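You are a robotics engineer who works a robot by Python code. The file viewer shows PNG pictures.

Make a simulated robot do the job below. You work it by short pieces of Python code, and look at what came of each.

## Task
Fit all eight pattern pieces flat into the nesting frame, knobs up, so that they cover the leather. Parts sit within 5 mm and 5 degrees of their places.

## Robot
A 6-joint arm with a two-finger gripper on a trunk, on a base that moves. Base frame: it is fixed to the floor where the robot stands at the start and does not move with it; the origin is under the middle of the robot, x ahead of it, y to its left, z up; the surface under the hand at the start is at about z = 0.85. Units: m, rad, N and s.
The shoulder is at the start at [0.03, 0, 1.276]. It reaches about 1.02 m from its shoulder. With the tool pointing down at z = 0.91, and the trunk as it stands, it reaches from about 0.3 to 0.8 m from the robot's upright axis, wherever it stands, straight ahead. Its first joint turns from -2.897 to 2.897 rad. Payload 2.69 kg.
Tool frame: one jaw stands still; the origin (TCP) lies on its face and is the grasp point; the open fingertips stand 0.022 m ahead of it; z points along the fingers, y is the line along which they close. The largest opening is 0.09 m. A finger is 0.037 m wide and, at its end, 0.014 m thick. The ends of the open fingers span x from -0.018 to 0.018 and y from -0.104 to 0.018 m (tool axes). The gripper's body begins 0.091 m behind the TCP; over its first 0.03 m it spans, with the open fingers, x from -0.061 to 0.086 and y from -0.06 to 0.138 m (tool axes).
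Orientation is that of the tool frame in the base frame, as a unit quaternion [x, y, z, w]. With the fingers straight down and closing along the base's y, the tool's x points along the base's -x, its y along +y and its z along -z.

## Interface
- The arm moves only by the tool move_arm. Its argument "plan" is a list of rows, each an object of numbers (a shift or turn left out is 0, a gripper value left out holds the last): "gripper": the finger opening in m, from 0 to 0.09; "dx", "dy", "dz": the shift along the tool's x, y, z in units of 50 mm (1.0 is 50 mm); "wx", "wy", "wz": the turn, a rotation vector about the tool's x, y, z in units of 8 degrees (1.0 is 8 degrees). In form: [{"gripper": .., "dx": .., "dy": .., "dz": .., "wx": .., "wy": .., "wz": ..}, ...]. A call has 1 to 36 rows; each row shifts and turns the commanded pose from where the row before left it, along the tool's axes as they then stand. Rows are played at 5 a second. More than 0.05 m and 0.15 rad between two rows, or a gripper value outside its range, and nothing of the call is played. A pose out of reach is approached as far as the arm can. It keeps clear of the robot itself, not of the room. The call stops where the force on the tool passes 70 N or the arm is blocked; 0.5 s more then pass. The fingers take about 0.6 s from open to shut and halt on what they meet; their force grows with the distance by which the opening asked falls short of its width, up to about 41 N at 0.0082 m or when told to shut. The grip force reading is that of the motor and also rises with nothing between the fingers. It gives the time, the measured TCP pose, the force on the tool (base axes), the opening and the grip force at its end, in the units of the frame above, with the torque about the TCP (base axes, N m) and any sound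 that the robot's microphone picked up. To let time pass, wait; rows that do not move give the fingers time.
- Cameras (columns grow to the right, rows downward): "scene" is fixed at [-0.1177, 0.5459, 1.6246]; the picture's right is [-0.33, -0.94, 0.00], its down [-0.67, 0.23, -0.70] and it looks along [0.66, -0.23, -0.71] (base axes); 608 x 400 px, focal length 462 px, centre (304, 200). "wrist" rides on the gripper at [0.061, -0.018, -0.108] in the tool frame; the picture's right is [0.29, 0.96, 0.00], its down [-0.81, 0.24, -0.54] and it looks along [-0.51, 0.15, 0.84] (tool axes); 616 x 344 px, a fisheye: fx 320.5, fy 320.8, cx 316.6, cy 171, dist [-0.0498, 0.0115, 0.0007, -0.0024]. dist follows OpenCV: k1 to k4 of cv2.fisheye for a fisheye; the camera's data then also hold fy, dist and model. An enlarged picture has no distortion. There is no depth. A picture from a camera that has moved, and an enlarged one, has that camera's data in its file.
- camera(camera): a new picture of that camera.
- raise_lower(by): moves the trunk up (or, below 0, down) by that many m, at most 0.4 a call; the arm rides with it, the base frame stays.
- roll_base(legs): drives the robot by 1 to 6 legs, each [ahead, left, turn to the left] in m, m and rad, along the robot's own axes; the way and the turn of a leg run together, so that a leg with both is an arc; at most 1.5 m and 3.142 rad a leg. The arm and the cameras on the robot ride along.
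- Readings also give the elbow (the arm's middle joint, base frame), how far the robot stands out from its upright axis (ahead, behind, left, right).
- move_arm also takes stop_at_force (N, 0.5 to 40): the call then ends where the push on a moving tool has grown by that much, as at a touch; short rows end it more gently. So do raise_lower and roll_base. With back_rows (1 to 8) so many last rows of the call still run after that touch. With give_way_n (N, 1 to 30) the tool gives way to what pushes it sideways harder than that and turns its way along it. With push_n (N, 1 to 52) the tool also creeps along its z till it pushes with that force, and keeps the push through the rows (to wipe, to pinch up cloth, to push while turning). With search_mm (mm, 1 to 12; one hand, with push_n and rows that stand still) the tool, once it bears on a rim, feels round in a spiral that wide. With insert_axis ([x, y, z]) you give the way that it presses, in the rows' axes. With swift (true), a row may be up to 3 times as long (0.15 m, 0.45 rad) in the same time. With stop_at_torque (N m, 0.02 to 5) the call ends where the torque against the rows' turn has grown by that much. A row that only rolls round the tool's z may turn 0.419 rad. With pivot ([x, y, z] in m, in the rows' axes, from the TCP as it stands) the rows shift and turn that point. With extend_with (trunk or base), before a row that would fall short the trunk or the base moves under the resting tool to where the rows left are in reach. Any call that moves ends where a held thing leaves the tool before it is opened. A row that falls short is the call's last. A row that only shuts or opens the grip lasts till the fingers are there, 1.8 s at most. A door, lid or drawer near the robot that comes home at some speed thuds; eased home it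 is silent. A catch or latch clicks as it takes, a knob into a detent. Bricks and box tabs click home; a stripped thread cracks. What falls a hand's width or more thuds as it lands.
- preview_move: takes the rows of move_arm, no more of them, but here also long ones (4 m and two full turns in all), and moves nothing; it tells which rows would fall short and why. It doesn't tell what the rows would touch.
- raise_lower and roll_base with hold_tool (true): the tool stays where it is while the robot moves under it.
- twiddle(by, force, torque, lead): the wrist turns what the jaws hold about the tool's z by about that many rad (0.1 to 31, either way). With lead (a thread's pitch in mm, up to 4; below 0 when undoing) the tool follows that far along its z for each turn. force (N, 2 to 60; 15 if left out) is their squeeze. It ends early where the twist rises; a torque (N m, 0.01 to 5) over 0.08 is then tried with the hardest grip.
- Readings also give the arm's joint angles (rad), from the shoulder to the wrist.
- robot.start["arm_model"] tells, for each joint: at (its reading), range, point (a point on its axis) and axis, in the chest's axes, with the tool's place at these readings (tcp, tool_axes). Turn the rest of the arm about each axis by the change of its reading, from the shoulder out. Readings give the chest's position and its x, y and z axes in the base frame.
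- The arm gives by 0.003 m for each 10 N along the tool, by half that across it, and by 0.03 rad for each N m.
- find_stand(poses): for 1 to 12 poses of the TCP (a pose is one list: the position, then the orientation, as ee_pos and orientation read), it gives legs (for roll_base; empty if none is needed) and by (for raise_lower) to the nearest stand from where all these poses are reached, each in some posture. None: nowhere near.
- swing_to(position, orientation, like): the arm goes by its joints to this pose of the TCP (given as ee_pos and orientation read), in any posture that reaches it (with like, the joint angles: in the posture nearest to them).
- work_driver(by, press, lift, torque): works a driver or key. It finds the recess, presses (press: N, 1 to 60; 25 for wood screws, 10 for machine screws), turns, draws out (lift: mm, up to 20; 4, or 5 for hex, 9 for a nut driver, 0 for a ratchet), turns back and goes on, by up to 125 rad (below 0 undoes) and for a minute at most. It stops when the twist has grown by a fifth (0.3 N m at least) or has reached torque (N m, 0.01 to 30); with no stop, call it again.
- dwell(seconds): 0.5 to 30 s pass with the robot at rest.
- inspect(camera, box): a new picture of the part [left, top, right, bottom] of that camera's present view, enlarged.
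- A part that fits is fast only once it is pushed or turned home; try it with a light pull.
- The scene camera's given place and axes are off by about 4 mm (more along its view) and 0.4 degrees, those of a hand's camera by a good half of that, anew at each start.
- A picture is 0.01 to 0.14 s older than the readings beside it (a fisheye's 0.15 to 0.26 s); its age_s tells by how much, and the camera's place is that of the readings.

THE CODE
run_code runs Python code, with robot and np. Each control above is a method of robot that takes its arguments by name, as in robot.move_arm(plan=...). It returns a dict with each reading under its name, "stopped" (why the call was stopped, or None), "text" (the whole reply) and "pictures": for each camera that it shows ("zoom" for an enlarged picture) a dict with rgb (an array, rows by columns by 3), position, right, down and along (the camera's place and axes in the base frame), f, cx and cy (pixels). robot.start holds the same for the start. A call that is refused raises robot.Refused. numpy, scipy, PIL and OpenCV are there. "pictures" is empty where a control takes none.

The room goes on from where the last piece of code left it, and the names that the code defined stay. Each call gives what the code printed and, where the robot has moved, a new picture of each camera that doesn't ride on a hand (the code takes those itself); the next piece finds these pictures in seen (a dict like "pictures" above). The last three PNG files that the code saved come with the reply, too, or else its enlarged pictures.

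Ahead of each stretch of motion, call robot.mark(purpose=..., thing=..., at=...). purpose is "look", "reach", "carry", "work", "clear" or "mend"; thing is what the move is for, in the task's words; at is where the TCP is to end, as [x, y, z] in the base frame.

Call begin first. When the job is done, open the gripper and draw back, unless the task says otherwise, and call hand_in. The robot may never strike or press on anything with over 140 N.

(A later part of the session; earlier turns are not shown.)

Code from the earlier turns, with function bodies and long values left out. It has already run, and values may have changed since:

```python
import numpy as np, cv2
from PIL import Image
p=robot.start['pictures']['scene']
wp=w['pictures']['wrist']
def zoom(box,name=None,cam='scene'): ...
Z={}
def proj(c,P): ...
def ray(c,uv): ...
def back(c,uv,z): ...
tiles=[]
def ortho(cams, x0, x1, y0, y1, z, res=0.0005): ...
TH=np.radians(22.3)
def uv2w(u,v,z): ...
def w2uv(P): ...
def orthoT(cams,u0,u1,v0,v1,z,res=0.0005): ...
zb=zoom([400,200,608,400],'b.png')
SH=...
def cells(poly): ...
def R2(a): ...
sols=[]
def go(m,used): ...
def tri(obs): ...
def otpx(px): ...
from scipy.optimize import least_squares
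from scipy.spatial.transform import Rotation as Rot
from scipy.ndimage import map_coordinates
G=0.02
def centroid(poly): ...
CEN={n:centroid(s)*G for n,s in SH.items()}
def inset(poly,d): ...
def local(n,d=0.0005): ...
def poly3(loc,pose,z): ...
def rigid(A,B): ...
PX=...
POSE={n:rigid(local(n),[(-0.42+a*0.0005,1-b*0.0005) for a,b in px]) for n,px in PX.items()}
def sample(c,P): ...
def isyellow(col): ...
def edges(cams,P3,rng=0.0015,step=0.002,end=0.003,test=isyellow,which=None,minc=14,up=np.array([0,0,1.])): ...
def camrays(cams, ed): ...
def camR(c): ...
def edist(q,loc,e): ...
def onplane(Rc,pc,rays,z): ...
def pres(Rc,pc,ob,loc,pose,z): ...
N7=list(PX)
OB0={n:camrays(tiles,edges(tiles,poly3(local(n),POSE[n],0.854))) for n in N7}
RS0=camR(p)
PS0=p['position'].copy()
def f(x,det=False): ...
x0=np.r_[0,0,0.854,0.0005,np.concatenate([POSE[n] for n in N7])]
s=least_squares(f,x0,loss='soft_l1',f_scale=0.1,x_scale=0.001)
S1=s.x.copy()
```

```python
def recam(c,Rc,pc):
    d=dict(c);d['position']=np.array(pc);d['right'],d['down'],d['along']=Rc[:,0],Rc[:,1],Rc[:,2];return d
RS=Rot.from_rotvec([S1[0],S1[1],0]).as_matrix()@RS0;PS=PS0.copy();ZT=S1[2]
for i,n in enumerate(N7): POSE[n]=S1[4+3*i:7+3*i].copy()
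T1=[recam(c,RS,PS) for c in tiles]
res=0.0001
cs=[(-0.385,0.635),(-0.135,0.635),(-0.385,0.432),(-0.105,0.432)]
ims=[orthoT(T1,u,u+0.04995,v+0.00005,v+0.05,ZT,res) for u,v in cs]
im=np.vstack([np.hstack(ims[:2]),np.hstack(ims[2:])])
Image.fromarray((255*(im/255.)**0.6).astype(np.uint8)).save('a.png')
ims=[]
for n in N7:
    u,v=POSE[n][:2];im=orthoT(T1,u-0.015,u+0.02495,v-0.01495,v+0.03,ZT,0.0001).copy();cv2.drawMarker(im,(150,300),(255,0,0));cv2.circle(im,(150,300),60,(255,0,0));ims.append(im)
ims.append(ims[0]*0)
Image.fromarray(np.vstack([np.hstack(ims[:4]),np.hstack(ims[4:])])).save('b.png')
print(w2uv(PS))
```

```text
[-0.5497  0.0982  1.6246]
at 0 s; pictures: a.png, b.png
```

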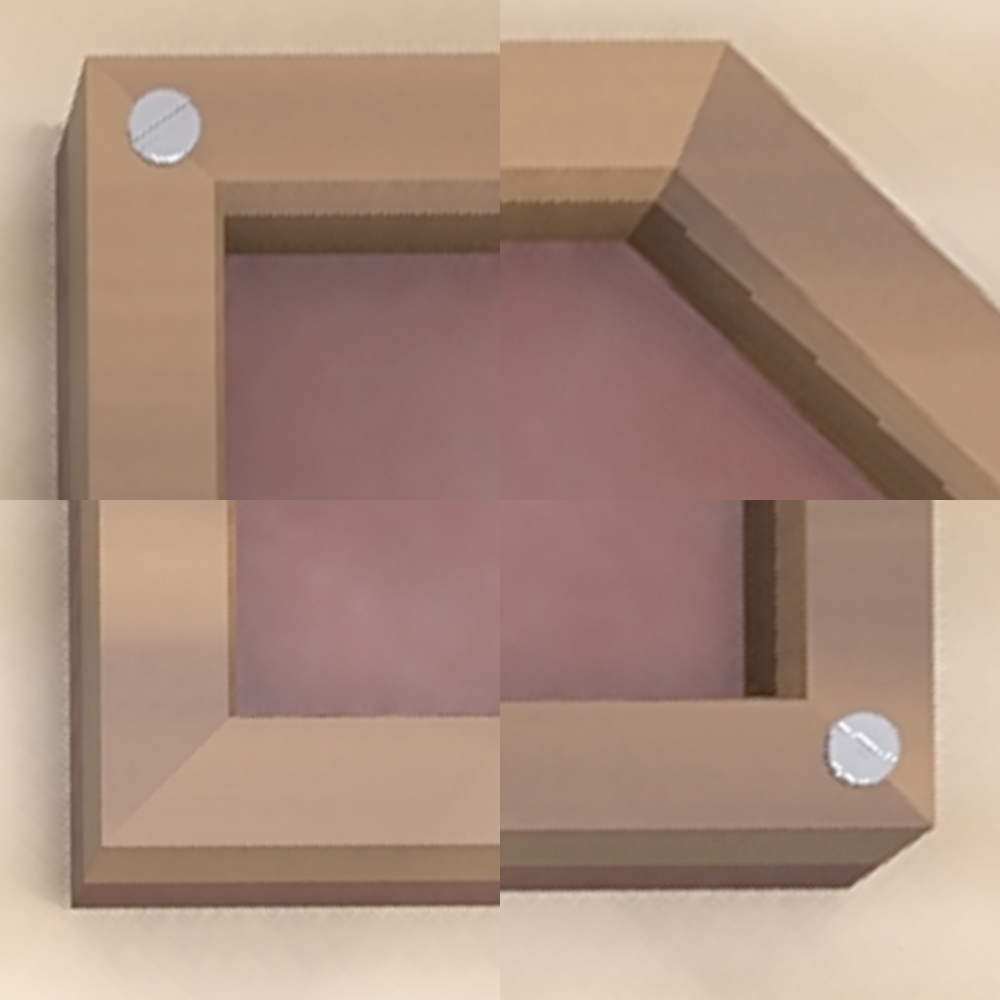

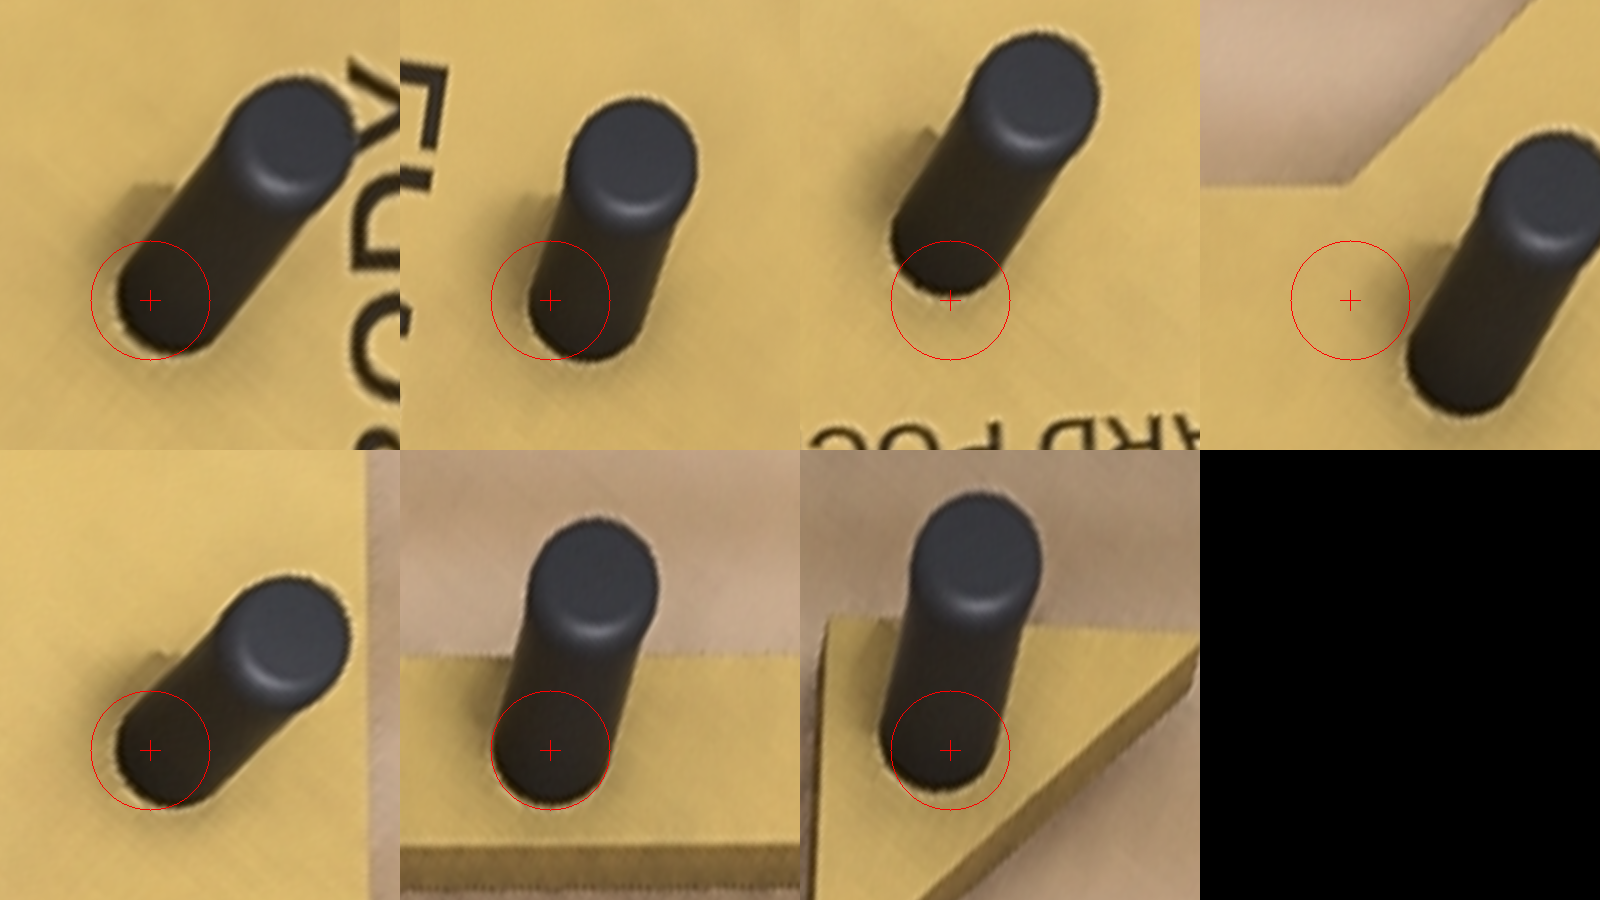

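```python
KN={n:R2(-POSE[n][2])@(np.array(k)*0.001) for n,k in dict(body=(2.3,0.0),flap=(3.5,-0.55),card=(-0.25,6.0),ell=(11.3,-6.1),trap=(2.2,0),strip=(0,0),tri=(-1.45,1.55)).items()}
KN['far']=R2(-POSE['far'][2])@(np.array([0.6+244*0.0004,0.7-289*0.0004])-POSE['far'][:2])
print({n:(KN[n]+CEN[n])/G for n in KN}, POSE['far'],np.degrees(POSE['far'][2]))
ST=robot.start
def cur(): return np.array(ST['ee_pos']),Rot.from_quat(ST['orientation'])
def Rtool(psi,lean=0):
    # psi: yaw in table axes (deg); lean: tip leans toward tool -x (deg)
    return Rot.from_euler('z',TH+np.radians(psi))*Rot.from_quat([0,1,0,0])*Rot.from_euler('y',-np.radians(lean))
def wbox(w,P,m=6):
    uv=proj(w,P);a=np.maximum(uv.min(0)-m,0);b=np.minimum(uv.max(0)+m,[616,344]);return [float(a[0]),float(a[1]),float(b[0]),float(b[1])]
W0={}
for n in ['trap','card','ell','body','flap']:
    W0[n]=zoom(wbox(wp,poly3(local(n),POSE[n],0.854),8),None,'wrist');print(n,W0[n]['f'],W0[n]['cx'],W0[n]['along'])
Image.fromarray(orthoT(list(W0.values()),-0.42,0.13,0.50,1.0,0.854)).save('a.png')
def pose7(P,R): return [float(a) for a in np.r_[P,R.as_quat()]]
def knob(n,pose=None):
    pose=POSE[n] if pose is None else pose
    return pose[:2]+R2(pose[2])@KN[n]
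k=knob('far')
print(robot.find_stand(poses=[pose7(uv2w(k[0],k[1],z_),Rtool(-30)) for z_ in (0.875,0.95)])['text'])
print(robot.find_stand(poses=[pose7(uv2w(-0.357,0.935,0.878),Rtool(10,15)),pose7(uv2w(-0.34,0.883,0.878),Rtool(30)),pose7(uv2w(-0.241,0.479,0.88),Rtool(20)),pose7(uv2w(-0.098,0.482,0.88),Rtool(-30)),pose7(uv2w(0.018,0.845,0.878),Rtool(30))])['text'])
print(Rtool(0,15).as_matrix())
# size of the side housing on the hand
for a,b in [((128,210),(478,480))]:
    P,e=tri([(Z['gr'],a),(Z['wg'],b)]);print(cur()[1].inv().apply(P-cur()[0]),e)
for px in [(125,200),(135,165),(190,104),(180,254),(243,195),(265,86)]:
    d=ray(Z['gr'],px);o=Z['gr']['position'];t=(0.4788-o[0])/d[0];print(px,cur()[1].inv().apply(o+t*d-cur()[0]))
```

```text
{'body': array([3.0063, 3.9992]), 'flap': array([2.3951, 2.9991]), 'card': array([3.4997, 2.3075]), 'ell': array([4.6013, 1.1011]), 'trap': array([0.9989, 3.9992]), 'strip': array([2.5, 0.5]), 'tri': array([0.5906, 1.4073]), 'far': array([2.1165, 1.0808])} [0.6965 0.5938 0.1079] 6.18268924141481
trap 1655.2 -895.0 [ 0.5123  0.1555 -0.8447]
card 1320.7 -907.0 [ 0.5123  0.1555 -0.8447]
ell 1295.8 -794.5 [ 0.5123  0.1555 -0.8447]
body 1493.8 -549.4 [ 0.5123  0.1555 -0.8447]
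flap 1293.4 -1369.1 [ 0.5123  0.1555 -0.8447]
legs: [[0.225, -0.15, 0.0]]
by: 0.0
legs: [[0.15, 0.15, 0.0]]
by: 0.0
[[-0.8937 -0.3795  0.2395]
 [-0.3665  0.9252  0.0982]
 [-0.2588 -0.     -0.9659]]
[-0.0477  0.135  -0.0881] [np.float64(0.0017550285057902966), np.float64(0.001755028505790115)]
(125, 200) [ 0.0003  0.1768 -0.1253]
(135, 165) [ 0.0003  0.1759 -0.1461]
(190, 104) [ 0.0004  0.1503 -0.1767]
(180, 254) [ 0.0002  0.1285 -0.0819]
(243, 195) [ 0.0002  0.096  -0.1138]
(265, 86) [ 0.0004  0.1041 -0.1796]
at 0 s; pictures: scene, a.png
```

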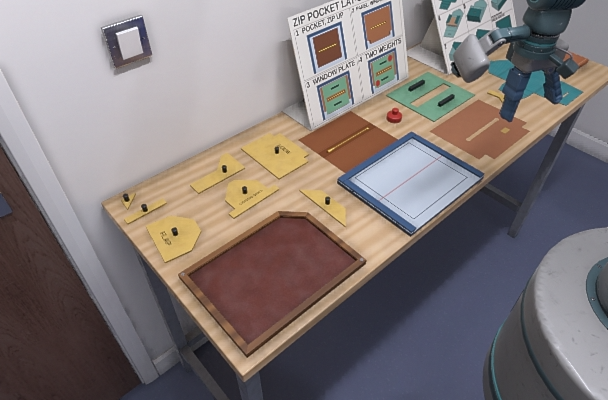

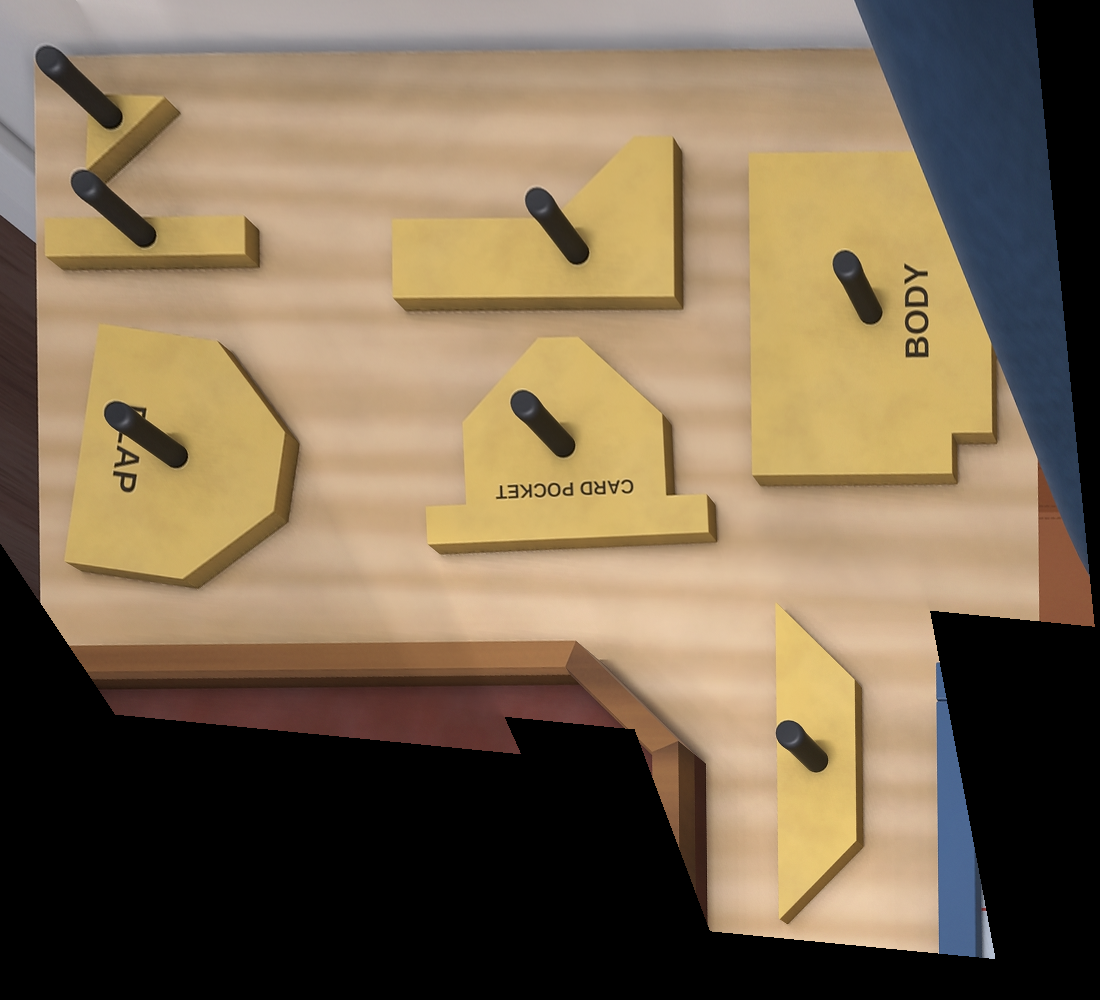

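```python
LOG=[]
def upd(r,show=True):
    global ST
    ST=r;LOG.append(r)
    P,R=cur();ps,le=psilean(R)
    if show: print('stop',r['stopped'],'t',r['t'],'uvz',w2uv(P),'psi %.2f lean %.2f roll %.2f'%(ps,le,np.degrees(np.arcsin(R.as_matrix()[2,1]))),'gap',r['finger_gap'],'gf',r['gripper_force'],'F',r['ft_force'],'T',r['wrist_torque'],{k:v for k,v in r.items() if 'sound' in k or 'heard' in k})
    return r
def psilean(R):
    M=R.as_matrix();y=M[:,1];ps=np.degrees(np.arctan2(-y[0],y[1])-TH);ps=(ps+180)%360-180
    return ps,np.degrees(np.arcsin(-M[2,0]))
def rows_from(poses,P0,R0):
    rows=[]
    for P,R,g in poses:
        d=R0.inv().apply(P-P0)/0.05;w=(R0.inv()*R).as_rotvec()/np.radians(8)
        row=dict(dx=float(d[0]),dy=float(d[1]),dz=float(d[2]),wx=float(w[0]),wy=float(w[1]),wz=float(w[2]))
        if g is not None: row['gripper']=float(g)
        rows.append(row);P0,R0=P,R
    return rows
def sstep(x): x=np.clip(x,0,1);return x*x*(3-2*x)
def path(wps,psi,lean=0,grip=None,gat=0.0,rad=0.05,vmax=0.042,wmax=0.135,turn=None,start=None):
    """wps in table coords (u,v,z); rounded corners; turns the hand on the way"""
    P0,R0=cur() if start is None else start
    ps0,le0=psilean(R0);E=(Rtool(ps0,le0).inv()*R0).as_rotvec()
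    W=[w2uv(P0)]+[np.array(w,float) for w in wps];pts=[W[0]]
    for i in range(1,len(W)-1):
        a,b,c=W[i-1],W[i],W[i+1];la=np.linalg.norm(b-a);lc=np.linalg.norm(c-b)
        s_=b+(a-b)/la*min(rad,la*0.5);e_=b+(c-b)/lc*min(rad,lc*0.5)
        pts+=[(1-t)**2*s_+2*t*(1-t)*b+t*t*e_ for t in np.linspace(0,1,30)]
    pts=np.array(pts+[W[-1]]);L=np.r_[0,np.cumsum(np.linalg.norm(np.diff(pts,axis=0),axis=1)+1e-12)]
    s=np.linspace(0,L[-1],1500);Q=np.stack([np.interp(s,L,pts[:,k]) for k in range(3)],1)
    t0,t1=(0,L[-1]) if turn is None else (turn[0],L[-1]-turn[1])
    x=np.clip((s-t0)/(t1-t0),0,1);dv=np.minimum(1,np.minimum(x,1-x)/0.12);fr=np.cumsum(dv);fr/=fr[-1]
    ang=np.radians(np.hypot(psi-ps0,lean-le0))
    v=np.minimum(vmax,np.sqrt(0.003**2+2*np.minimum(0.012*s,0.008*(L[-1]-s))))
    dt=np.maximum(np.diff(s)/v[1:],np.diff(fr)*ang/wmax);T=np.r_[0,np.cumsum(dt)]
    n=int(np.ceil(T[-1]));out=[]
    for t in np.linspace(0,T[-1],n+1)[1:]:
        q=[np.interp(t,T,Q[:,k]) for k in range(3)];f_=np.interp(t,T,fr)
        out.append((uv2w(*q),Rtool(ps0+(psi-ps0)*f_,le0+(lean-le0)*f_)*Rot.from_rotvec(E*(1-f_)),grip if np.interp(t,T,s)>=gat else None))
    return rows_from(out,P0,R0)
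def roll_to(u,v):
    x,y,h=ST['robot x, y, heading'];d=R2(-h)@(uv2w(u,v,0)[:2]-[x,y])
    return upd(robot.roll_base(legs=[[float(d[0]),float(d[1]),0.0]]))
def mark(purpose,thing,q): robot.mark(purpose=purpose,thing=thing,at=[float(a) for a in uv2w(*q)])
def grasp_tcp(k,ztop,psi,lean=0,off=0.0085,tipgap=0.003,xo=0.0):
    R=Rtool(psi,lean)
    tip=uv2w(k[0],k[1],ztop+tipgap)
    return w2uv(tip-R.apply([xo,-off,0.022]))
k=knob('far');g=grasp_tcp(k,0.856,-30)
mark('reach','pattern piece at the far right',g)
r=roll_to(0.10,0.15);print(r['text'])
rows=path([g+[0,0,0.11],g+[0,0,0.045]],-30,grip=0.032,rad=0.08,turn=(0,0.04))
pv=robot.preview_move(plan=rows);print(len(rows),pv)
```

```text
stop None t 1.9 uvz [0.3791 0.5541 1.1014] psi -22.30 lean -0.23 roll 0.11 gap 0.0902 gf 0.0 F [0.5, 0.2, -0.1] T [0.0, 0.01, 0.0] {}
t: 1.9
ee_pos: [0.6565, -0.1405, 1.1014]
orientation: [0.0, 1.0, 0.001, -0.002]
ft_force: [0.5, 0.2, -0.1]
wrist_torque: [0.0, 0.01, 0.0]
finger_gap: 0.0902
gripper_force: 0.0
joint angles: [0.229, 0.443, 0.0, 2.086, 0.0, 0.611, -0.229]
elbow: [0.4128, -0.0838, 1.6236]
trunk travel left (down, up): [-0.344, 0.196]
robot x, y, heading: [0.177, -0.0408, -0.004]
stands out: [0.554, 0.27, 0.27, 0.27]
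chest position: [0.1819, -0.0378, 1.274]
chest axes: [[1.0, 0.0018, -0.0032], [-0.0018, 1.0, 0.0006], [0.0032, -0.0006, 1.0]]
13 {'stopped': None, 'text': 'every row is in reach', 'every row is in reach': '', 'pictures': {}}
at 2 s; pictures: scene
```

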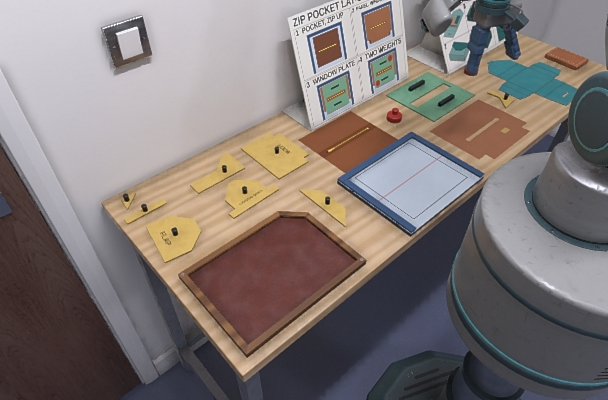

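```python
VIEWS=[]   # each: dict(cams=[...], w=full wrist picture, st=readings)
VIEWS.append(dict(cams=list(W0.values())+[Z['w8'],Z['wf']],w=wp,st=robot.start))
def wview(regions=(),boxes=(),m=8):
    rr=robot.camera(camera='wrist');w=rr['pictures']['wrist']
    cams=[]
    for b in [wbox(w,P,m) for P in regions]+list(boxes):
        if b[2]-b[0]>5 and b[3]-b[1]>5: cams.append(zoom(b,None,'wrist'))
    v=dict(cams=cams,w=w,st=ST,rr={k:x for k,x in rr.items() if k!='pictures'});VIEWS.append(v);return v
v=wview([poly3(local(n),POSE[n],0.856) for n in ['trap','card','ell','body','far']])
print(v['rr'],v['w']['position'],cur()[1].inv().apply(v['w']['position']-cur()[0]))
Image.fromarray(v['w']['rgb']).save('a.png')
Z['far6']=zoom([455,65,556.33,131.67],'b.png')
r=upd(robot.move_arm(plan=rows));print(g+[0,0,0.045])
v=wview([poly3(local('far'),POSE['far'],0.856)],m=20)
print(v['w']['position'],cur()[1].inv().apply(v['w']['position']-cur()[0]))
Image.fromarray(np.vstack([v['w']['rgb'],v['cams'][0]['rgb']])).save('c.png')
```

```text
{'stopped': None, 'text': 'taken', 'taken': ''} [ 0.5974 -0.1594  1.2086] [ 0.0595 -0.0187 -0.107 ]
stop None t 5.6 uvz [0.6901 0.589  0.9293] psi -29.87 lean 0.22 roll 0.13 gap 0.0321 gf 0.0 F [-1.0, -0.1, 0.0] T [0.03, -0.04, -0.03] {}
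[0.6902 0.5886 0.926 ]
[ 0.7425 -0.4239  1.0373] [ 0.0622 -0.017  -0.1083]
at 6 s; pictures: scene, a.png, b.png, c.png
```

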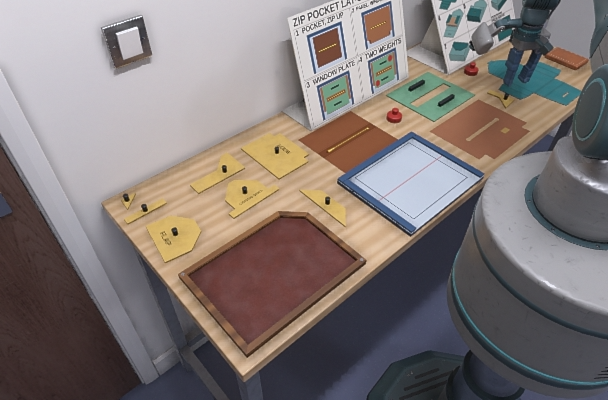

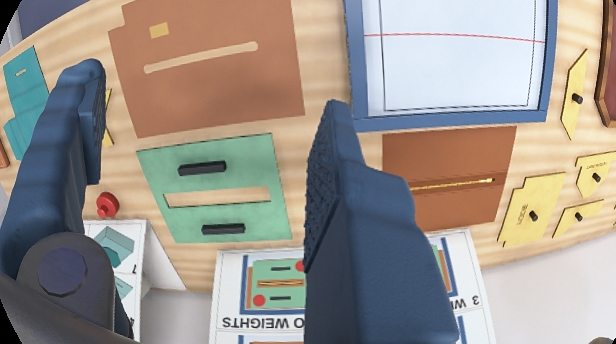

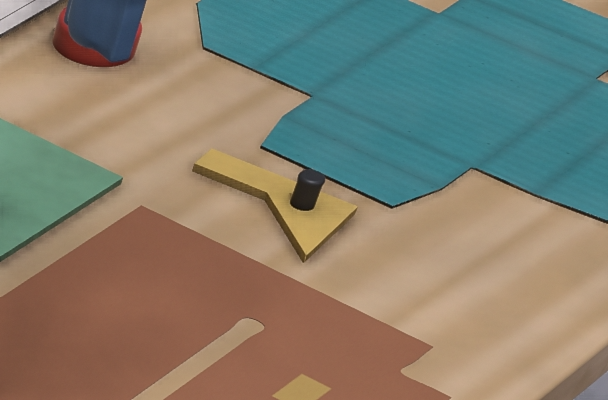

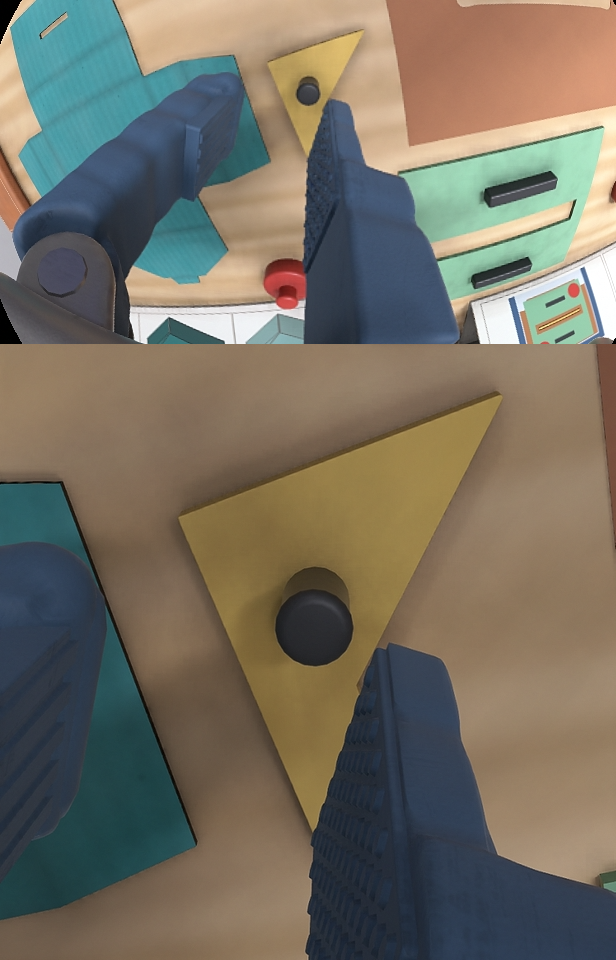

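```python
def fitpose(cams,n,pose,z,fitz=True,rngs=(0.006,0.002,0.001),corr=None):
    cs=cams if corr is None else [corr(c) for c in cams]
    x=np.r_[pose,z];Rc,pc=camR(cs[0]),cs[0]['position']
    for rg in rngs:
        ed=edges(cs,poly3(local(n),x[:3],x[3]),rng=rg)
        if len(ed)<15: return None
        ob=camrays(cs,ed)
        s=least_squares(lambda y:np.r_[pres(Rc,pc,ob,local(n),y[:3],y[3])*1000,(y[3]-z)*(3 if fitz else 1e5)],x,loss='soft_l1',f_scale=0.1,x_scale=0.001);x=s.x
    r=s.fun[:-1];ok=abs(r)<0.35
    return x,(ob[0][ok],ob[1][ok]),np.std(r[ok]),np.bincount(ob[1][ok],minlength=len(SH[n]))
OBS=[]  # (view index or 's', key, shape name, observation)
for n in N7: OBS.append(('s',n,n,OB0[n]))
P_=back(Z['far6'],[(304,256),(357,208),(211,150),(193,165),(266,191)],0.854)
o=fitpose([Z['far6']],'far',rigid(local('far'),w2uv(P_)[:,:2]),0.854,False,(0.002,0.001));print(o[0],o[2],o[3]);OBS.append(('s','far','far',o[1]))
for vi,ns in [(0,['trap','card','ell','body','flap','far']),(1,['trap','card','ell','body']),(2,['far'])]:
    for n in ns:
        o=fitpose(VIEWS[vi]['cams'],n,POSE[n],0.856)
        if o: print(vi,n,o[0],round(o[2],3),o[3]);OBS.append((vi,n,n,o[1]))
Z['g2']=zoom([470,40,571.33,106.67],'a.png')
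zoom([150,40,400,250],'b.png','wrist');
```

```text
[0.689  0.5982 0.1039 0.854 ] 0.0887868865207349 [26 29  6 16 24]
0 trap [-0.0119  0.6176  0.0104  0.8571] 0.085 [24 36 24 68]
0 card [-0.1334  0.7661  0.0451  0.8583] 0.148 [65  6  6 17 24  2 19 17  6  6]
0 ell [-0.1376  0.8728  0.0064  0.8586] 0.086 [66 34  5 24 32 16]
0 body [0.0164 0.8372 0.0082 0.8586] 0.106 [45  7  6 21  0  0 38 76]
0 flap [-0.3301  0.7686 -0.1489  0.8573] 0.142 [24 25 16 24 18 56]
0 far [0.6919 0.5911 0.1121 0.8579] 0.058 [18 21  6 16 24]
1 trap [-0.0094  0.6195  0.0089  0.8553] 0.031 [24 36 24 68]
1 card [-0.1304  0.7684  0.0436  0.8564] 0.113 [62  6  7 17 25  6 25 17  6  0]
1 ell [-0.1338  0.8745  0.0045  0.8572] 0.095 [66 36  5 25 28 16]
1 body [0.0184 0.8402 0.0089 0.8558] 0.073 [46  6  6 56  6  7 46 76]
2 far [0.694  0.5834 0.1121 0.8932] 0.021 [22  0  0  0 21]
at 6 s; pictures: a.png, b.png
```

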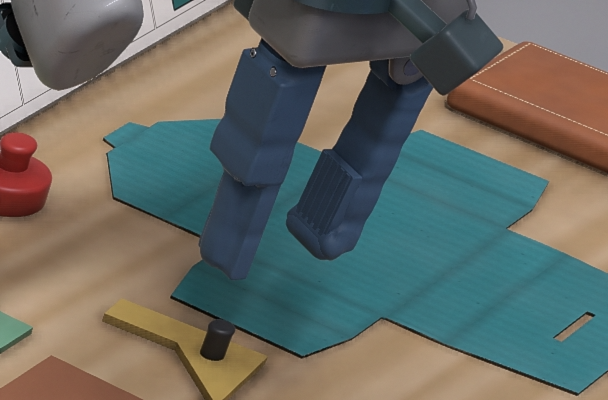

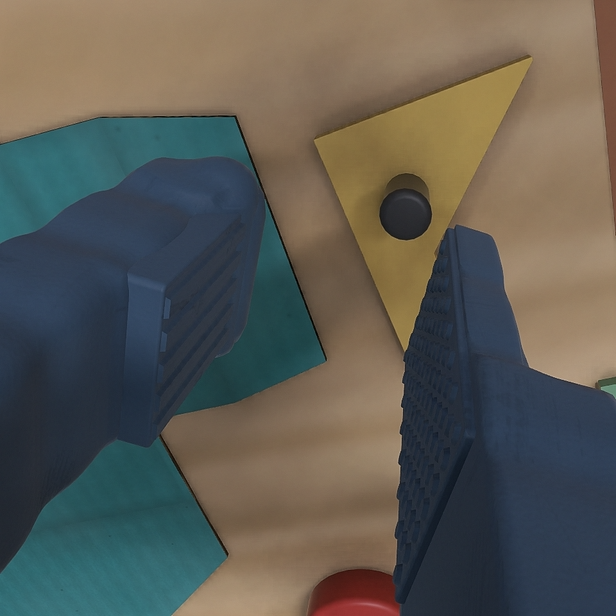

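```python
zj=zoom([150,40,400,250],None,'wrist')
# given mount, from the readings so far
RM=Rot.from_matrix([Rot.from_quat(v['st']['orientation']).as_matrix().T@camR(v['w']) for v in VIEWS])
print(np.degrees((RM.mean().inv()*RM).as_rotvec()));RM=RM.mean();print(RM.as_matrix().T)
PM=np.array([0.061,-0.018,-0.108])
def intool(c): return recam(c,RM.as_matrix(),PM)
ct=intool(zj)
def hit(c,px,ax,val):
    d=ray(c,px);o=c['position'];return o+d*(val-o[ax])/d[ax]
for px,x in [((165,290),0.0165),((243,215),0.0165),((262,195),0.016),((240,160),0.016),((152,445),-0.0165),((218,355),-0.0165),((240,345),-0.016),((456,226),0.0185),((447,231),0.0185),((492,236),0.0185),((472,430),0.0185),((402,380),-0.0185),((398,600),-0.0185)]:
    print(px,hit(ct,px,0,x)*1000)
c=VIEWS[2]['cams'][0];im=c['rgb'].copy()
ed=edges([c],poly3(local('far'),POSE['far'],0.856),rng=0.008)
for ci,e,px in ed: cv2.circle(im,tuple(np.int32(px)),2,(255,0,0),-1)
cv2.polylines(im,[np.int32(proj(c,poly3(local('far'),POSE['far'],0.856)))],True,(0,255,0))
Image.fromarray(im).save('a.png')
```

```text
[[-0.0103  0.016  -0.0068]
 [-0.0205  0.0453 -0.0992]
 [ 0.0308 -0.0613  0.106 ]]
[[ 0.2882  0.9576 -0.0006]
 [-0.808   0.2429 -0.5368]
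 [-0.5139  0.1552  0.8437]]
(165, 290) [ 16.5    -38.9845 -29.3819]
(243, 215) [ 16.5    -36.0844   1.9798]
(262, 195) [ 16.     -35.4489  15.0701]
(240, 160) [ 16.     -43.1751  31.0601]
(152, 445) [-16.5    -40.5806 -21.5793]
(218, 355) [-16.5    -37.6455   8.6797]
(240, 345) [-16.     -34.4114  13.5411]
(456, 226) [18.5     1.7297 21.7483]
(447, 231) [18.5    -0.3004 17.3073]
(492, 236) [18.5     9.3942 22.0761]
(472, 430) [ 18.5      0.647  -46.4534]
(402, 380) [-18.5      1.0402  19.7835]
(398, 600) [-18.5      2.0511 -40.8669]
at 6 s; pictures: a.png
```

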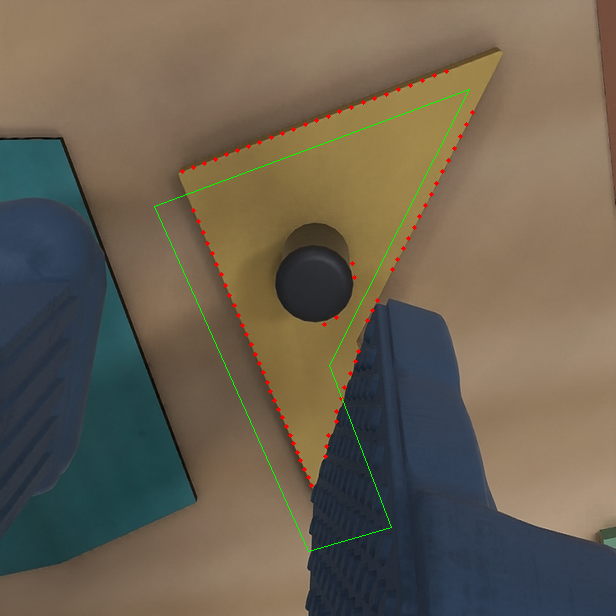

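```python
_edges=edges
def edges2(cams,P3,**kw):
    ed=_edges(cams,P3,**kw);out=[]
    for ci,e,px in ed:
        c=cams[ci];x,y=int(px[0]),int(px[1]);w=c['rgb'][max(0,y-4):y+5,max(0,x-4):x+5].astype(int)
        if w.size==0 or (w[...,2]>=w[...,0]-2).sum()>2: continue
        out.append((ci,e,px))
    return out
def fitpose(cams,n,pose,z,fitz=True,rngs=(0.008,0.003,0.001,0.001),corr=None):
    cs=cams if corr is None else [corr(c) for c in cams]
    x=np.r_[pose,z];Rc,pc=camR(cs[0]),cs[0]['position']
    for it,rg in enumerate(rngs):
        ed=edges2(cs,poly3(local(n),x[:3],x[3]),rng=rg)
        if len(ed)<15: return None
        ob=camrays(cs,ed)
        s=least_squares(lambda y:np.r_[pres(Rc,pc,ob,local(n),y[:3],y[3] if fitz and it>0 else z)*1000,(y[3]-z)*30],x,loss='soft_l1',f_scale=0.1,x_scale=0.001);x=s.x
    r=s.fun[:-1];ok=abs(r)<0.35
    return x,(ob[0][ok],ob[1][ok]),np.std(r[ok]),np.bincount(ob[1][ok],minlength=len(SH[n]))
o=fitpose(VIEWS[2]['cams'],'far',POSE['far'],0.856);print(o[0],o[2],o[3])
OBS=[a for a in OBS if a[0]!=2]+[(2,'far','far',o[1])]
GP={n:POSE[n].copy() for n in POSE}   # poses by key
DZ={}  # height above the table-level piece top, by key
CAL=dict(w=np.zeros(6),s=np.zeros(6),zt=0.856,v={})
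def wpose(w,cw,dv=np.zeros(6)):
    R=camR(w);return R@Rot.from_rotvec(cw[3:]+dv[3:]).as_matrix(),w['position']+R@(cw[:3]+dv[:3])
def spose(cs): return RS0@Rot.from_rotvec(cs[3:]).as_matrix(),PS0+RS0@cs[:3]
def BA(sp=0.0005,sr=0.001,show=True):
    keys=sorted({a[1] for a in OBS});vs=sorted({a[0] for a in OBS if a[0]!='s'})
    x0=np.r_[CAL['w'],CAL['s'],CAL['zt'],np.concatenate([GP[k] for k in keys]),np.concatenate([CAL['v'].get(v,np.zeros(6)) for v in vs])]
    o=13+3*len(keys);LOC={n:local(n) for n in SH}
    def f(x):
        r=[x[:3]/0.002,x[3:6]/0.004,x[6:9]/[0.004,0.004,0.008],x[9:12]/0.007]
        C={'s':spose(x[6:12])}
        for i,v in enumerate(vs):
            dv=x[o+6*i:o+6*i+6];C[v]=wpose(VIEWS[v]['w'],x[:6],dv);r+=[dv[:3]/sp,dv[3:]/sr]
        for v,k,n,ob in OBS:
            j=13+3*keys.index(k);d=np.linalg.norm(C[v][1]-uv2w(x[j],x[j+1],x[12]))
            r.append(pres(*C[v],ob,LOC[n],x[j:j+3],x[12]+DZ.get(k,0))/(0.0001+0.0004*d))
        return np.concatenate(r)
    s=least_squares(f,x0,x_scale=0.001,max_nfev=12);x=s.x
    sd=np.sqrt(np.diag(np.linalg.pinv(s.jac.T@s.jac)))
    CAL.update(w=x[:6],s=x[6:12],zt=x[12],v={v:x[o+6*i:o+6*i+6] for i,v in enumerate(vs)})
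    for i,k in enumerate(keys): GP[k]=x[13+3*i:16+3*i]
    if show:
        print('w',x[:6]*1000,sd[:6]*1000);print('s',x[6:12]*1000,sd[6:12]*1000);print('zt',x[12],sd[12],'rms',np.std(s.fun))
        for v in vs: print(v,(CAL['v'][v]*1000).round(2))
def cw(c,vi=None): return recam(c,*wpose(c,CAL['w'],CAL['v'].get(vi,np.zeros(6))))
def csn(c): return recam(c,*spose(CAL['s']))
BA();print(GP)
def toolpose(w):
    R=Rot.from_matrix(camR(w))*RM.inv();return w['position']-R.apply(PM),R
Pt,Rt=toolpose(VIEWS[2]['w']);print(w2uv(Pt),psilean(Rt))
for nm,a,b in [('fixed tip outer +x',(240,279),(492,236)),('pad root +x',(352,168),(165,290)),('pad root -x',(324,151),(152,445)),('pad end +x',(322,232),(243,215)),('pad end -x',(295,211),(218,355)),('knob top',(221,326),(405,215))]:
    P,e=tri([(csn(Z['g2']),a),(cw(zj),b)]);print(nm,Rt.inv().apply(P-Pt)*1000,np.array(e)*1000,w2uv(P))
P,e=tri([(csn(Z['g2']),(408,67)),(cw(VIEWS[2]['w']),(63,270))]);print('pivot',Rt.inv().apply(P-Pt)*1000,np.array(e)*1000)
u,v=GP['far'][:2]
im=orthoT([cw(c,2) for c in VIEWS[2]['cams']],u-0.015,u+0.02495,v-0.01495,v+0.03,CAL['zt'],0.0001).copy();cv2.drawMarker(im,(150,300),(255,0,0))
Image.fromarray(im).save('a.png')
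Image.fromarray(Z['g2']['rgb'][130:400,170:400]).resize((920,1080),Image.BICUBIC).save('b.png')
```

```text
[0.69   0.5887 0.1108 0.8592] 0.01790951218448151 [26 31  0  0 21]
w [ 2.616   1.8149  2.6524  0.2979 -2.9884  2.9772] [1.8016 1.7271 1.8806 0.7177 1.074  1.3637]
s [-0.2862 -4.2317 -7.4799 -4.2553  2.422  -0.2537] [1.9714 1.9265 2.0821 0.3574 1.0627 1.0463]
zt 0.8560542036569782 0.00188873561152735 rms 0.315245208871825
0 [-0.    0.7   0.87  0.72  0.62  0.89]
1 [ 1.7  -0.75 -2.64 -0.38  0.13 -0.13]
2 [-1.54  0.17  1.94 -0.32 -0.94 -0.58]
{'body': array([0.0159, 0.8429, 0.0048]), 'flap': array([-0.3293,  0.7744, -0.1537]), 'card': array([-0.1339,  0.772 ,  0.04  ]), 'ell': array([-0.1379,  0.8791,  0.0012]), 'trap': array([-0.0123,  0.6221,  0.005 ]), 'strip': array([-0.3406,  0.8828,  0.0041]), 'tri': array([-0.3555,  0.9399, -0.0485]), 'far': array([0.6905, 0.5929, 0.1064])}
[0.6888 0.5884 0.9295] (np.float64(-29.989255266527437), np.float64(0.18981097990394097))
fixed tip outer +x [19.4744 10.2693 17.2362] [1.3663 1.3663] [0.6702 0.5767 0.9123]
pad root +x [ 16.6043 -33.488  -33.8702] [1.3826 1.3826] [0.7095 0.5571 0.9633]
pad root -x [-11.1942 -35.6596 -28.0883] [0.2896 0.2896] [0.7253 0.5801 0.9576]
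pad end +x [ 14.6545 -31.938    0.9013] [1.0299 1.0299] [0.7092 0.5597 0.9285]
pad end -x [-14.8531 -34.4663   5.7812] [0.9074 0.9074] [0.7261 0.584  0.9237]
knob top [ 4.3131 -3.0419 56.0094] [0.3721 0.3721] [0.6893 0.5833 0.8735]
pivot [ -0.4935 -55.25   -75.5549] [0.766 0.766]
at 6 s; pictures: a.png, b.png
```

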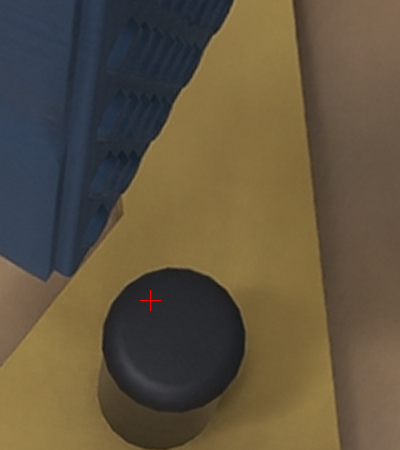

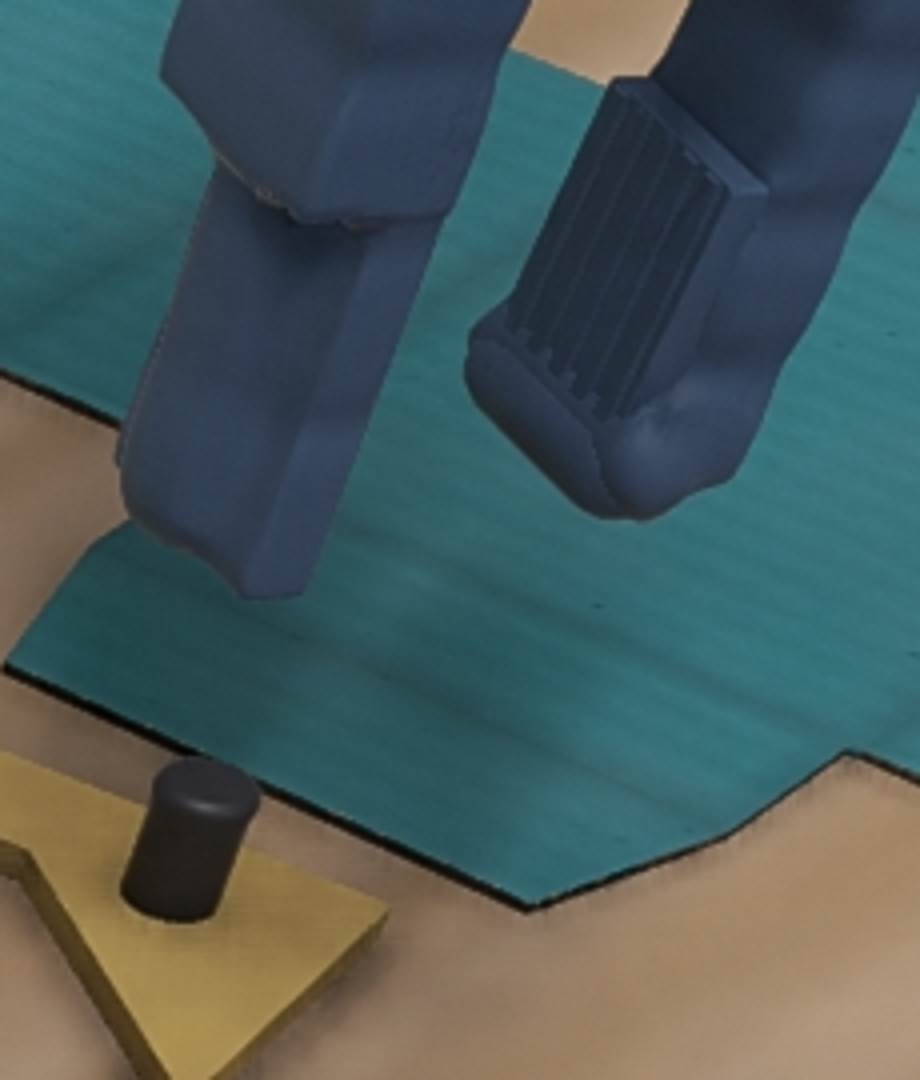

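```python
def camtool(c,Pt,Rt):
    return recam(c,Rt.inv().as_matrix()@camR(c),Rt.inv().apply(c['position']-Pt))
def sideview(c,x,res=0.0002):
    ys=np.arange(0.03,-0.125,-res);zs=np.arange(-0.10,0.04,res);A,B=np.meshgrid(ys,zs)
    P=np.stack([np.full_like(A,x),A,B],-1);uv=proj(c,P).astype(np.float32)
    im=cv2.remap(c['rgb'],uv[...,0]-.5,uv[...,1]-.5,cv2.INTER_CUBIC);im=(255*(im/255.)**0.6).astype(np.uint8)
    for z_ in np.arange(-0.1,0.04,0.01):
        for y_ in np.arange(0.03,-0.125,-0.01):
            cv2.circle(im,(int(round((0.03-y_)/res)),int(round((z_+0.1)/res))),3 if abs(z_)<1e-6 or abs(y_)<1e-6 else 1,(255,0,0),-1)
    return im
P0t,R0t=toolpose(VIEWS[0]['w'])
a=sideview(camtool(csn(Z['f2']),P0t,R0t),0.016);b=sideview(camtool(csn(Z['g2']),Pt,Rt),0.016)
Image.fromarray(np.hstack([a,b])).save('a.png')
a=sideview(intool(wp),0.016);b=sideview(intool(VIEWS[2]['w']),0.016)
Image.fromarray(np.hstack([a,b])).save('b.png')
```

```text
at 6 s; pictures: a.png, b.png
```

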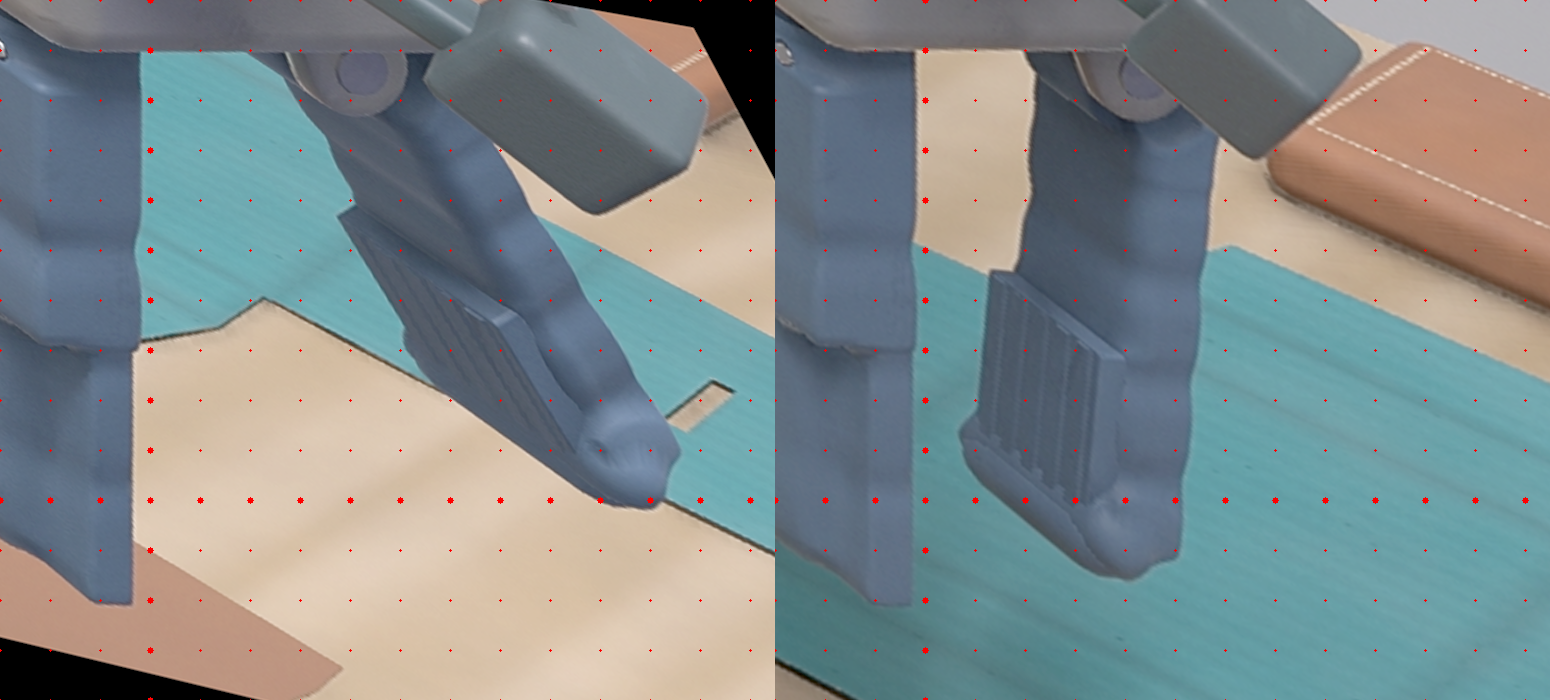

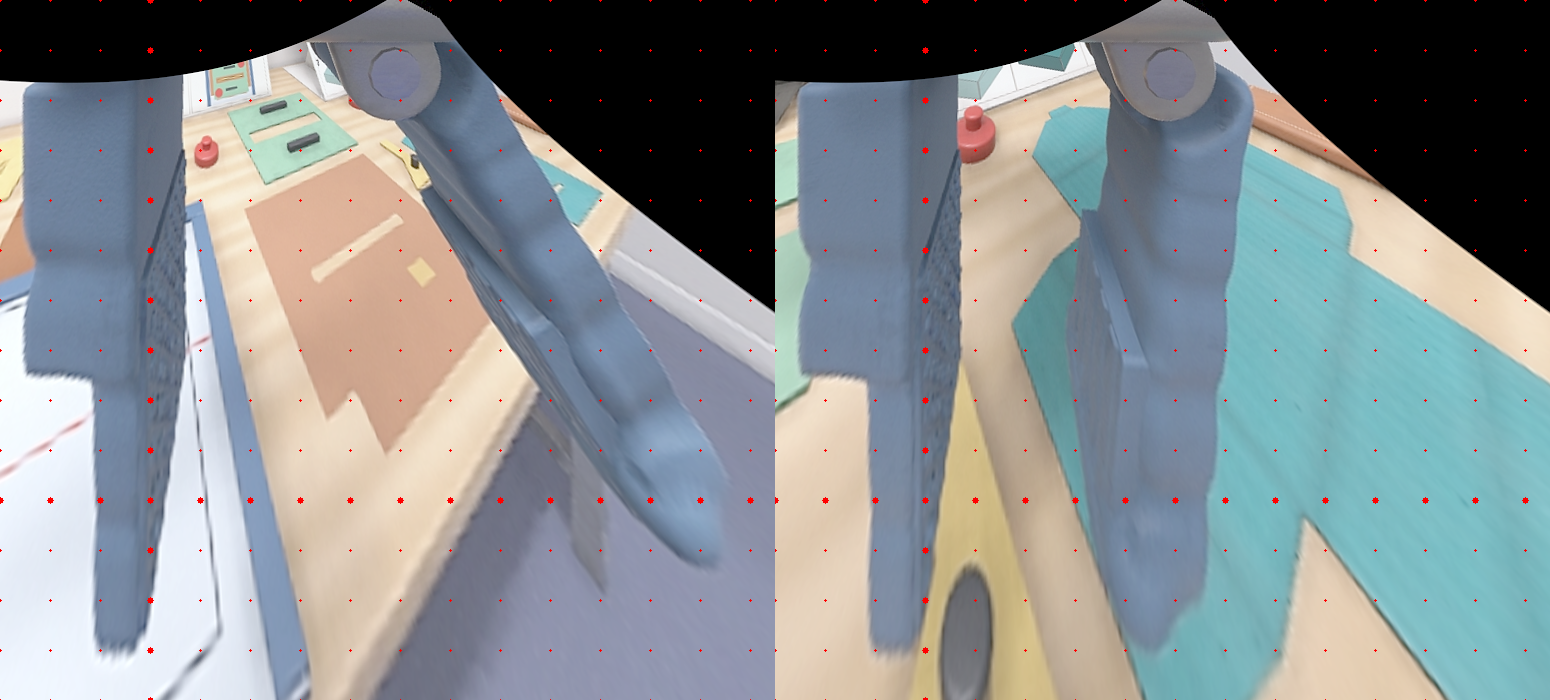

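```python
KN={n:np.array(k)*G-CEN[n] for n,k in dict(body=(3,4),flap=(2.4,3),card=(3.5,2.3),ell=(4.6,1.1),trap=(1,4),strip=(2.5,0.5),tri=(0.6,1.4),far=(2.1,1.1)).items()}
def knob_in_tool(v,n,x):
    Pt,Rt=toolpose(v['w']);k=knob(n,x[:3]);return Rt.inv().apply(uv2w(k[0],k[1],x[3])-Pt)
xf=o[0].copy()
print(knob_in_tool(VIEWS[2],'far',xf)*1000)
g=grasp_tcp(knob('far',xf[:3]),xf[3],-30,off=0.0095,tipgap=0.007)
rows=path([g+[0,0,0.025],g],-30,start=toolpose(VIEWS[2]['w']),vmax=0.015)
r=upd(robot.move_arm(plan=rows));print(len(rows),g)
v=wview([poly3(local('far'),xf,xf[3])],m=15)
o=fitpose(v['cams'],'far',xf[:3],xf[3],rngs=(0.004,0.002,0.001));print(o[0],o[2],o[3],knob_in_tool(v,'far',o[0])*1000)
print(w2uv(toolpose(v['w'])[0]))
Image.fromarray(v['cams'][0]['rgb']).save('a.png')
def szoom(q,name=None,s=6):
    c=proj(csn(p),uv2w(*q));w,h=304/s,200/s
    c=np.clip(c,[w,h],[608-w,400-h]);z=zoom([float(c[0]-w),float(c[1]-h),float(c[0]+w),float(c[1]+h)])
    if name: Image.fromarray(z['rgb']).resize((1216,800),Image.BICUBIC).save(name)
    return z
szoom(g,'b.png');
```

```text
[ 6.8674 -6.2064 70.2593]
stop None t 6.9 uvz [0.683  0.5852 0.8868] psi -29.87 lean 0.02 roll -0.34 gap 0.0321 gf 0.0 F [1.0, -0.4, 0.3] T [0.03, -0.03, -0.01] {}
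4 [0.6825 0.5844 0.8882]
[0.6922 0.5905 0.1116 0.8566] 0.03035736408362228 [26 36  0  0 10] [-1.1441 -9.7199 30.    ]
[0.6839 0.5854 0.8865]
at 7 s; pictures: scene, a.png, b.png
```

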